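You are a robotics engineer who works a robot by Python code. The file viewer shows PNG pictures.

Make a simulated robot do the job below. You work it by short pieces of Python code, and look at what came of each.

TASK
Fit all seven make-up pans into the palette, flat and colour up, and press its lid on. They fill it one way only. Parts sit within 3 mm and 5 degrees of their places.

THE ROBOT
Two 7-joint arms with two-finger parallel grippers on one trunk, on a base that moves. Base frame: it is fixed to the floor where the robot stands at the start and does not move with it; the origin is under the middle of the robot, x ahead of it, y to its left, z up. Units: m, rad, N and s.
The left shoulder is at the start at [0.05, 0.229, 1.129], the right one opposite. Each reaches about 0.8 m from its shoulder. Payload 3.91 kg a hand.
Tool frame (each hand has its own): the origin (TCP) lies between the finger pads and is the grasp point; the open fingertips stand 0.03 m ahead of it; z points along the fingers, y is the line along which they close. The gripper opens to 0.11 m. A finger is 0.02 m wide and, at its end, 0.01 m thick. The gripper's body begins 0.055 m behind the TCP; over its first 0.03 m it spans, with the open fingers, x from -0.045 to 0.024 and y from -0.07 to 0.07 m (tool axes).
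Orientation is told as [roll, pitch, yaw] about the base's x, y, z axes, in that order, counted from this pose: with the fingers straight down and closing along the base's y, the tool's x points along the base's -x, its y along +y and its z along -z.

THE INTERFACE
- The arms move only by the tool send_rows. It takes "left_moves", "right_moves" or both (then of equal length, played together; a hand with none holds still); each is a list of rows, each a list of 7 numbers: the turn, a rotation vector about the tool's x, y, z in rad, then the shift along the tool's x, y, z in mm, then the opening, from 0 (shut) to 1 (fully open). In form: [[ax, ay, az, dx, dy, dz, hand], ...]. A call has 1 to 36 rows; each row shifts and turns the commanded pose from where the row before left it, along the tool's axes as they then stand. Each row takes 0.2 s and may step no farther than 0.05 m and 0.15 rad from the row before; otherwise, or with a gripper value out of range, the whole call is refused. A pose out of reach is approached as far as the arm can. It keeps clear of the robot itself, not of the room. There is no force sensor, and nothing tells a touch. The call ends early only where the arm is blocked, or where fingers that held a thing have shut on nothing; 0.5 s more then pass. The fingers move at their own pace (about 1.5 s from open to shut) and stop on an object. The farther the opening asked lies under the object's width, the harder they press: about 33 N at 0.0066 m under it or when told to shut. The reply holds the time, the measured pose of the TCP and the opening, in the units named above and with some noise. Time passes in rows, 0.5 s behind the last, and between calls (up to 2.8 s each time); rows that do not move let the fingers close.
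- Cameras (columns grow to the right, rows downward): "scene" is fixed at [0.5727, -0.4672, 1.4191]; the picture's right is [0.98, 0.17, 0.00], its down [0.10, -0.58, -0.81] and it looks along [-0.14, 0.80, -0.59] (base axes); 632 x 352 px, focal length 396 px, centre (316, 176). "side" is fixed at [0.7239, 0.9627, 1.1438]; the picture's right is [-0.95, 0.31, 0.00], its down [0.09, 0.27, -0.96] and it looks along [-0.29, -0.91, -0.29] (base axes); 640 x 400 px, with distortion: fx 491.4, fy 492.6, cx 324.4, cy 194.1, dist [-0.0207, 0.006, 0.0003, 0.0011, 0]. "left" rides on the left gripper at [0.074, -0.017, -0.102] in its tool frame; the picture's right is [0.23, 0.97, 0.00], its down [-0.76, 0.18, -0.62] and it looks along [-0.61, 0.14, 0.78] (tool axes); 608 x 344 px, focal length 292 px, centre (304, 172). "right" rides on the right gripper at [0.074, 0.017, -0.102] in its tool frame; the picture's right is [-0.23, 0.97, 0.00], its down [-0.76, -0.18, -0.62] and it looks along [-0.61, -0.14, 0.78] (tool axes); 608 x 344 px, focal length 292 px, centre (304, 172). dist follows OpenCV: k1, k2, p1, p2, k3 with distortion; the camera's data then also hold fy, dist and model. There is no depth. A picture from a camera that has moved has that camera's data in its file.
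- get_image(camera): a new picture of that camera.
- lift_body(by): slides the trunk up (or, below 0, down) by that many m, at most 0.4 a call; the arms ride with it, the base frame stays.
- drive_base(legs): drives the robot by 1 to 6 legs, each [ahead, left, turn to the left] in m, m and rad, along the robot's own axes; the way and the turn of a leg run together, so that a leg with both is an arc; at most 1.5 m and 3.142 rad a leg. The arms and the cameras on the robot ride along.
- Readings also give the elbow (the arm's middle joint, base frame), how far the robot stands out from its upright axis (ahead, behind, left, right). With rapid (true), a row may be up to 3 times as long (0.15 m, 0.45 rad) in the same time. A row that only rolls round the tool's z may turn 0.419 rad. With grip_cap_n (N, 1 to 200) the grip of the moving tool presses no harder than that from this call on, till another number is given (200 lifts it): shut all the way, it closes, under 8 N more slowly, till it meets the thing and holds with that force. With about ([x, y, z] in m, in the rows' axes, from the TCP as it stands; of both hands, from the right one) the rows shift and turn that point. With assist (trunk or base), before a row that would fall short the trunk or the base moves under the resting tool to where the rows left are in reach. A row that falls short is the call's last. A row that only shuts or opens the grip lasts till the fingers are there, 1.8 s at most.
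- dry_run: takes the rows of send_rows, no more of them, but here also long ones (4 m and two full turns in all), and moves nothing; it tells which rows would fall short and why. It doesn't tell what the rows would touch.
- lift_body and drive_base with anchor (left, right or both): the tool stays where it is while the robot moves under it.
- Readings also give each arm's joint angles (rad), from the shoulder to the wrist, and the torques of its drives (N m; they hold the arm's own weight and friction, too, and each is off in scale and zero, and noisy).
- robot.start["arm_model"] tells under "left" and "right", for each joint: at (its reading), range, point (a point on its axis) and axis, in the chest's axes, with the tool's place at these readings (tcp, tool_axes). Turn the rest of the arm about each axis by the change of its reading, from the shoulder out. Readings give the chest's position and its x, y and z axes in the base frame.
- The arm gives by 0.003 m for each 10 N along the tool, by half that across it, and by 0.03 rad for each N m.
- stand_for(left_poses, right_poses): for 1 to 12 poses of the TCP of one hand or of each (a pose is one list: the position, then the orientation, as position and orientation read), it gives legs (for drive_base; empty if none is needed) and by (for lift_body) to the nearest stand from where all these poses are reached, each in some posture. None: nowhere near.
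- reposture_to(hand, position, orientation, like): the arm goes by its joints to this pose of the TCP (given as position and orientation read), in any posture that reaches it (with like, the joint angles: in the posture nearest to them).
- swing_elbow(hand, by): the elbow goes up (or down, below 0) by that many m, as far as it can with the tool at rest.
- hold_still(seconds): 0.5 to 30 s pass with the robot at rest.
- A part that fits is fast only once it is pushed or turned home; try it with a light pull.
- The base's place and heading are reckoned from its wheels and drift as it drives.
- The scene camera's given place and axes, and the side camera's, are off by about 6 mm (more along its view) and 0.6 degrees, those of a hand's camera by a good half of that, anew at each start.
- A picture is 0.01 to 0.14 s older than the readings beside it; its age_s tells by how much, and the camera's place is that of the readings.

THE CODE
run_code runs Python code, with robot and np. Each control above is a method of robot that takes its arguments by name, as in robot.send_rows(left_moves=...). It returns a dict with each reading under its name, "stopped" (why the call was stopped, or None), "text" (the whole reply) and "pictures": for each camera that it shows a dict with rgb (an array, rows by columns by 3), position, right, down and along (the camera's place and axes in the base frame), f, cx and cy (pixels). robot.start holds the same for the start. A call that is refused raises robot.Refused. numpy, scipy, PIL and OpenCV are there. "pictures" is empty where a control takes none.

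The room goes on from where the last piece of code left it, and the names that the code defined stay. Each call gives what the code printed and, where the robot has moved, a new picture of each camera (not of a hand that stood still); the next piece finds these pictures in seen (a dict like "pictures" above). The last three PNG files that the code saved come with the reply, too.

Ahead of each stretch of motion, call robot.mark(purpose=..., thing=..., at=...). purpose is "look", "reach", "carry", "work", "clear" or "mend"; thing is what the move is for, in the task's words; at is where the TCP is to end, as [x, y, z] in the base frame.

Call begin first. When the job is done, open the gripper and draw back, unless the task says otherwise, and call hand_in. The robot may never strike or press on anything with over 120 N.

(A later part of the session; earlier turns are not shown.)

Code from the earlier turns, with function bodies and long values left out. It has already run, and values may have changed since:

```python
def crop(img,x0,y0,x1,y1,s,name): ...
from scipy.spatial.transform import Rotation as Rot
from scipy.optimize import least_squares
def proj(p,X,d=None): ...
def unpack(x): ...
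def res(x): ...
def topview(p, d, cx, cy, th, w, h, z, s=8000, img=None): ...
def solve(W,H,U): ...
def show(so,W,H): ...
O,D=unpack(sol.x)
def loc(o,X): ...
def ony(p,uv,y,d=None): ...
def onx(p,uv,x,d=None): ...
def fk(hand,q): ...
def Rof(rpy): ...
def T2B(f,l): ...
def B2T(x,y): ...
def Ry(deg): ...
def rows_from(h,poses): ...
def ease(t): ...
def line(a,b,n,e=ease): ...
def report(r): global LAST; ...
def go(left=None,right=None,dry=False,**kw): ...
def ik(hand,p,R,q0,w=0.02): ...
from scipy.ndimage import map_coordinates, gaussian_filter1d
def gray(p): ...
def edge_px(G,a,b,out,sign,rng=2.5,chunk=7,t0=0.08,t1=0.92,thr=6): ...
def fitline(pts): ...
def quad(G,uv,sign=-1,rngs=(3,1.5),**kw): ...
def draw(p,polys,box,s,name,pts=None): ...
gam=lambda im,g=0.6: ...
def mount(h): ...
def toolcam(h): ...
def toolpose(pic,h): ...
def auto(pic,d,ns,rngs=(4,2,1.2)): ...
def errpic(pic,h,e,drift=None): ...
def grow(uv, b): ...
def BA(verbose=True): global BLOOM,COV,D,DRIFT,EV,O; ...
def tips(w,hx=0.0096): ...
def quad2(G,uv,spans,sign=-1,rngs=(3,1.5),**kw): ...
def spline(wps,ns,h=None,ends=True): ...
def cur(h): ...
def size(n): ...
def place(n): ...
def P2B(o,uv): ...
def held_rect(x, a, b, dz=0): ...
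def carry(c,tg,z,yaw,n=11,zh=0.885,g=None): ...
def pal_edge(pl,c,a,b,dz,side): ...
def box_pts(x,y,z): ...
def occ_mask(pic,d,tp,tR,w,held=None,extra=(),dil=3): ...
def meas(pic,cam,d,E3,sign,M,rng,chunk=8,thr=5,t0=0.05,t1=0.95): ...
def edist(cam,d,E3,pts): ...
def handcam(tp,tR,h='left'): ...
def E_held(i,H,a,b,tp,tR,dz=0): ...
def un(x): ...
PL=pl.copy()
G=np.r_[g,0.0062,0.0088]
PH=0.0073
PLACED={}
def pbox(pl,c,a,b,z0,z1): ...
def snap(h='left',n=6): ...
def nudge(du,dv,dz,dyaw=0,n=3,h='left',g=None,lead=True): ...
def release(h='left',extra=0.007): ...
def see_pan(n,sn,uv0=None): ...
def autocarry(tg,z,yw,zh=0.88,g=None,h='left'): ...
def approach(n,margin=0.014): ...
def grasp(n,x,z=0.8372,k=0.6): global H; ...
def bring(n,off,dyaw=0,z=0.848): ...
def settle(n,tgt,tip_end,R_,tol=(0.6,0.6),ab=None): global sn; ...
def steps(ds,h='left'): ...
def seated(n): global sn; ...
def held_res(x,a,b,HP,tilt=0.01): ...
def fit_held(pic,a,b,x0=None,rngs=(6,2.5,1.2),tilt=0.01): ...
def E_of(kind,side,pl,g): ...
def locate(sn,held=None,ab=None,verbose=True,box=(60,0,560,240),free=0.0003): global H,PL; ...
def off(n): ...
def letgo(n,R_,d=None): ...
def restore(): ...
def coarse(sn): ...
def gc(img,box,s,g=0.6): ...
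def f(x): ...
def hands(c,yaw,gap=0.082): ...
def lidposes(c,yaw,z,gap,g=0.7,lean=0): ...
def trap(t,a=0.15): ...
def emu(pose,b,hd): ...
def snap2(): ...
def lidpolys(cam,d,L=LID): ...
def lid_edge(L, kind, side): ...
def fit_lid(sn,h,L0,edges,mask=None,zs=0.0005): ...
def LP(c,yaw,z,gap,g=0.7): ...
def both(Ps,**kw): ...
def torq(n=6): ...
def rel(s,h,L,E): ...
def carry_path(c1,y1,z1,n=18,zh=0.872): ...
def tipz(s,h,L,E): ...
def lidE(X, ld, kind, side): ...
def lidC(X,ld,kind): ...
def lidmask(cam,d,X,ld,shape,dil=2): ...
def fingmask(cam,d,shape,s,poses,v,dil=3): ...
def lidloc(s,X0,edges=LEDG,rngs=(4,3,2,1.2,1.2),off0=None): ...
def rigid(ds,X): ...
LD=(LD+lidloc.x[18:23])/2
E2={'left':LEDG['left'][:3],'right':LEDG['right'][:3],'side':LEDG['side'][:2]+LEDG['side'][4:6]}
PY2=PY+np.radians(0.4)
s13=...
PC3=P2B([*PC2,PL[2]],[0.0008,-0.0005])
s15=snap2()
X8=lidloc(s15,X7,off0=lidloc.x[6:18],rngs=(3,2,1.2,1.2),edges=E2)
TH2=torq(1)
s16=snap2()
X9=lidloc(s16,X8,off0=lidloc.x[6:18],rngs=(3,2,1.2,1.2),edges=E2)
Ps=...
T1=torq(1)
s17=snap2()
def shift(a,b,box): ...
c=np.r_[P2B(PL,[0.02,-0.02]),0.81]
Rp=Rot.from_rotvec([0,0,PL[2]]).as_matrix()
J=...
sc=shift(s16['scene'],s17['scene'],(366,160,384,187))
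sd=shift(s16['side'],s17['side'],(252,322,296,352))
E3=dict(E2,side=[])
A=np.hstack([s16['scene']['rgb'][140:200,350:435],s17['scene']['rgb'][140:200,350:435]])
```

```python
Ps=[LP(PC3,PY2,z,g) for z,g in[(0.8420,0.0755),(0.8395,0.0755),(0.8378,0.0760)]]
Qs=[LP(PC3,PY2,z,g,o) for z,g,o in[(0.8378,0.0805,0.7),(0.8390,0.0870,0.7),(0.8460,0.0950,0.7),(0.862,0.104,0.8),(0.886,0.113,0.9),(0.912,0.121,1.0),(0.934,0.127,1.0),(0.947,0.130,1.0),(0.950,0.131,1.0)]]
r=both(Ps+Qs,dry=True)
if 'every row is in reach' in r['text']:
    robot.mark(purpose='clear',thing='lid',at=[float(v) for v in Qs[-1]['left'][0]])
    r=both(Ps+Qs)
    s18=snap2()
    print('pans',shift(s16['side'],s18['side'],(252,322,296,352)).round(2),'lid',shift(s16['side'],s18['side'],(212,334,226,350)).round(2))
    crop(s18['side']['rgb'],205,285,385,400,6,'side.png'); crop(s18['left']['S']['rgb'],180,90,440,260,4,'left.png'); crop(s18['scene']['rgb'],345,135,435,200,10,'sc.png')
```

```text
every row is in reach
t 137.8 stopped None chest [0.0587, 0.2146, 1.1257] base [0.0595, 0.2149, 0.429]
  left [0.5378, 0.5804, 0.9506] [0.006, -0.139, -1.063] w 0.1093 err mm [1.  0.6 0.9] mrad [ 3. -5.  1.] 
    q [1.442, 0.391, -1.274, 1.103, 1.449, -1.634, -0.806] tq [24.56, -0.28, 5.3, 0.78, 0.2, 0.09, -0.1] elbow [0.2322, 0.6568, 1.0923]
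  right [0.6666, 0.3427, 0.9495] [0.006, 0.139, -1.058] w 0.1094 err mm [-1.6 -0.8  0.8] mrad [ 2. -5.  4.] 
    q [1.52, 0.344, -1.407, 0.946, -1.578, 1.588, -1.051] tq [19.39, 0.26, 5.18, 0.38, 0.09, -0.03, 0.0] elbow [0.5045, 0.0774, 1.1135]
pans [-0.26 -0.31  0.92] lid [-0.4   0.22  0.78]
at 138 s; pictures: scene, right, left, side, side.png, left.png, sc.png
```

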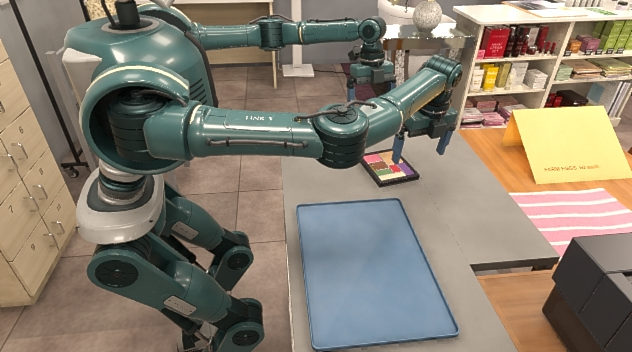

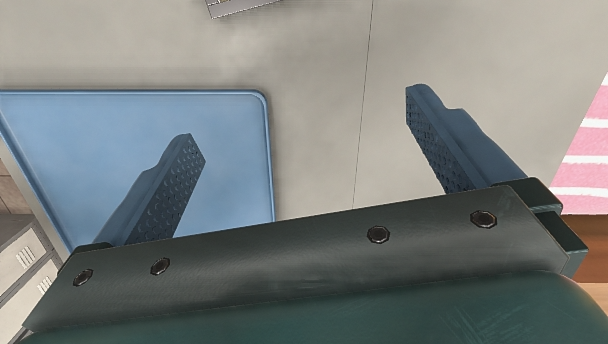

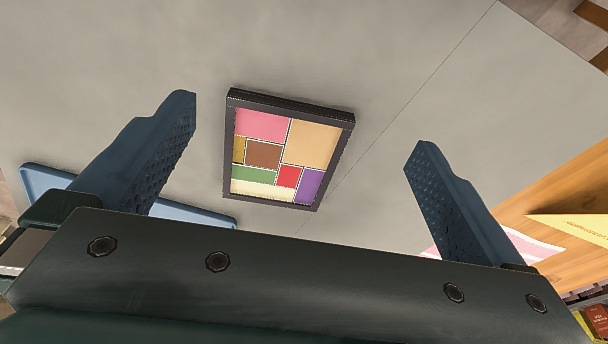

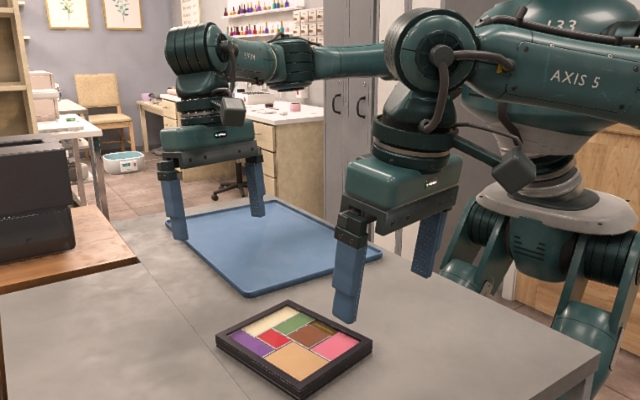

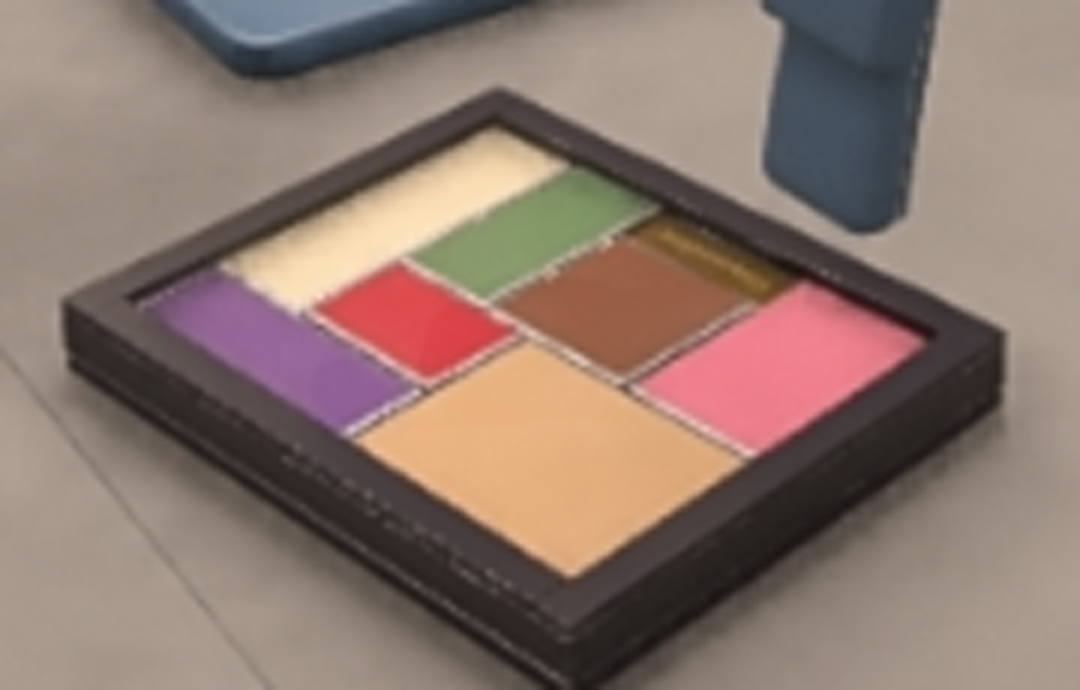

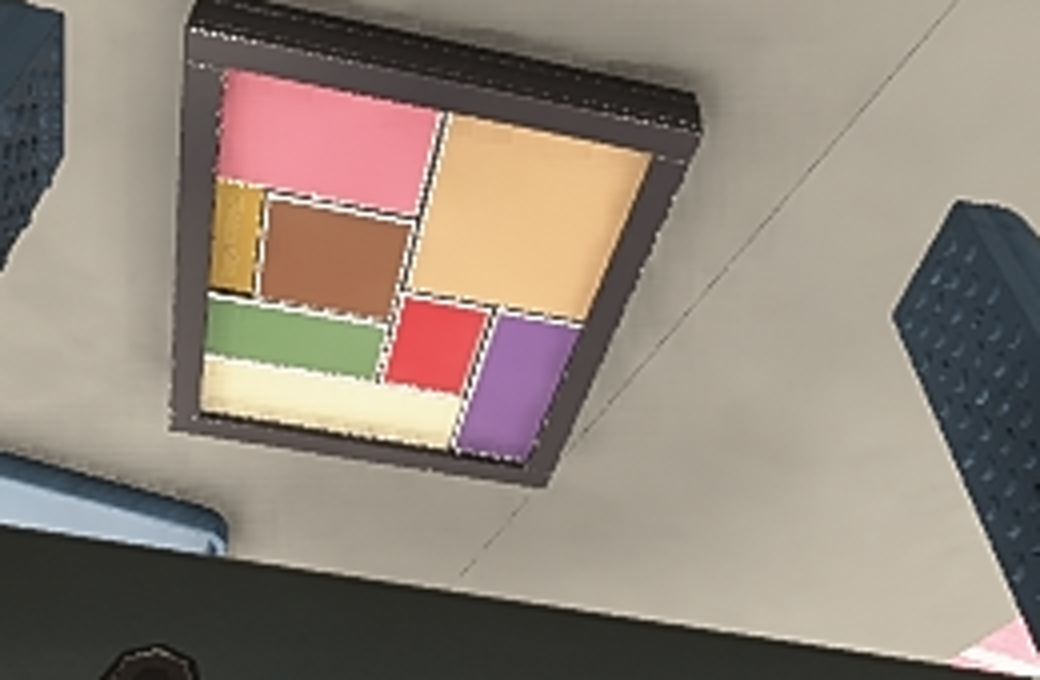

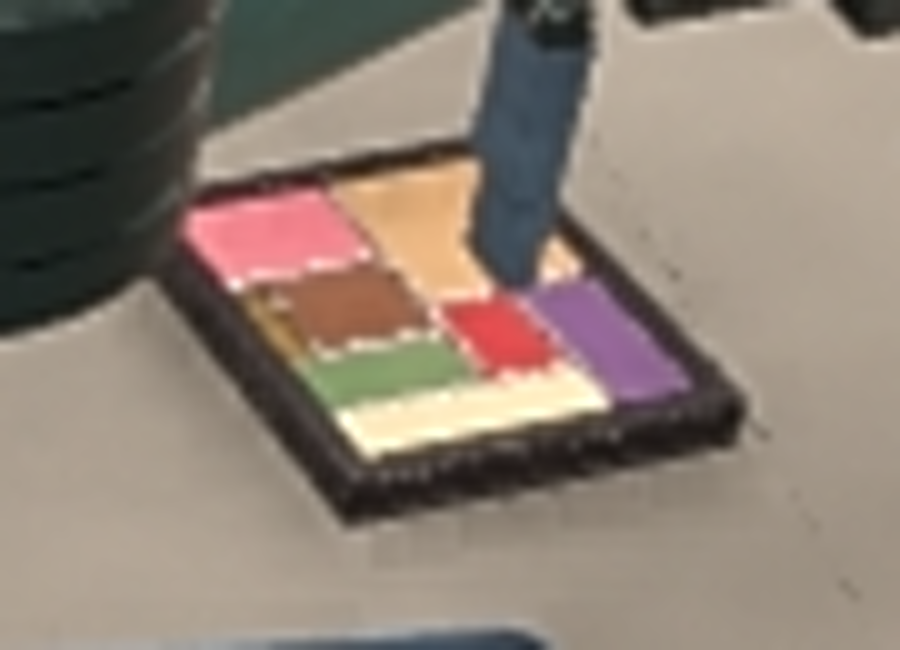

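```python
def sideh(s):
    F=s['side']; o={}
    for k,sd,sg in[('win','+u',-1),('top','-v',1)]:
        E=lidE(X9,LD,k,sd); p=meas(F,F,D['side'],E,sg,None,2,thr=8,chunk=6,t0=0.3,t1=0.7); o[k+sd]=edist(F,D['side'],E,p).mean()
    E=E_of('base','+u',PL,G); p=meas(F,F,D['side'],E,1,None,2.5,thr=5,chunk=6,t0=0.1,t1=0.7); o['base+u']=edist(F,D['side'],E,p).mean()
    for n,sd in(('red','+u'),('tan','-v'),('cream','+v')):
        E=pal_edge(PL,PLACED[n],*size(n),PH-G[2],sd); p=meas(F,F,D['side'],E,-1,None,2,thr=4,chunk=6); o[n+sd]=edist(F,D['side'],E,p).mean() if len(p) else np.nan
    o['lid-base']=o['win+u']-o['base+u']
    return {k:round(float(v),2) for k,v in o.items()}
for n,s in(('resting',s13),('pressed',s15),('released',s16),('pulled',s17),('final',s18)): print(n,sideh(s))
A=np.hstack([s['side']['rgb'][325:375,210:260] for s in(s13,s16,s18)]); crop(A,0,0,150,50,9,'cmp.png')
```

```text
resting {'win+u': -0.53, 'top-v': 0.95, 'base+u': 0.99, 'red+u': 0.31, 'tan-v': 0.15, 'cream+v': -0.01, 'lid-base': -1.52}
pressed {'win+u': 0.12, 'top-v': -0.06, 'base+u': 1.01, 'red+u': 0.29, 'tan-v': 0.15, 'cream+v': 0.01, 'lid-base': -0.89}
released {'win+u': 0.14, 'top-v': 0.03, 'base+u': 0.99, 'red+u': 0.27, 'tan-v': 0.15, 'cream+v': -0.31, 'lid-base': -0.85}
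pulled {'win+u': 0.3, 'top-v': 1.22, 'base+u': 1.04, 'red+u': 0.03, 'tan-v': 1.18, 'cream+v': -1.65, 'lid-base': -0.74}
final {'win+u': 0.12, 'top-v': 0.46, 'base+u': 0.96, 'red+u': 0.18, 'tan-v': 0.76, 'cream+v': -0.73, 'lid-base': -0.84}
at 138 s; pictures: cmp.png
```

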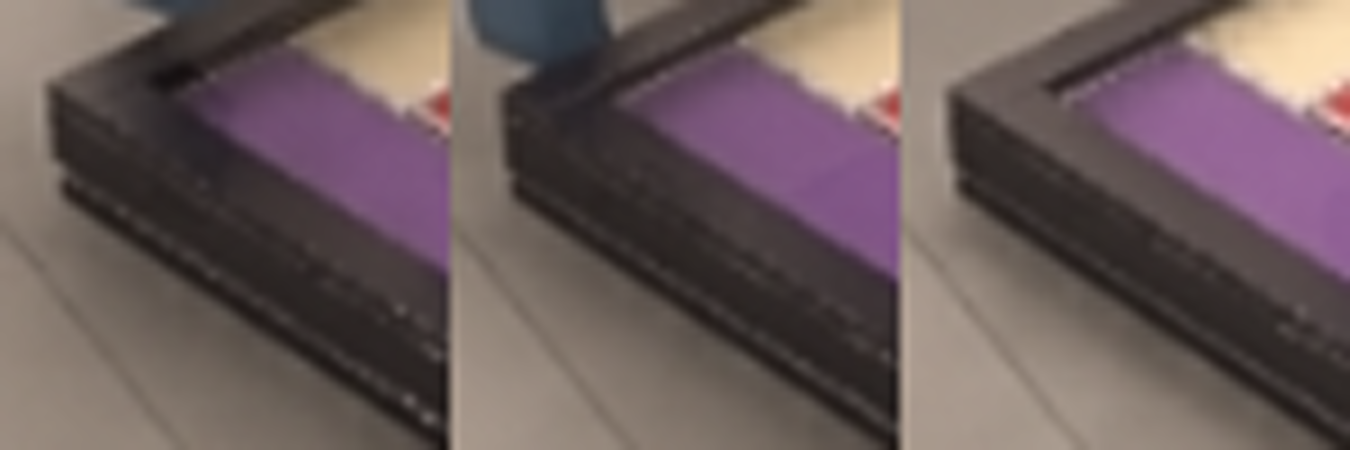

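Request:
hand_in()

```text
Handed in.
```

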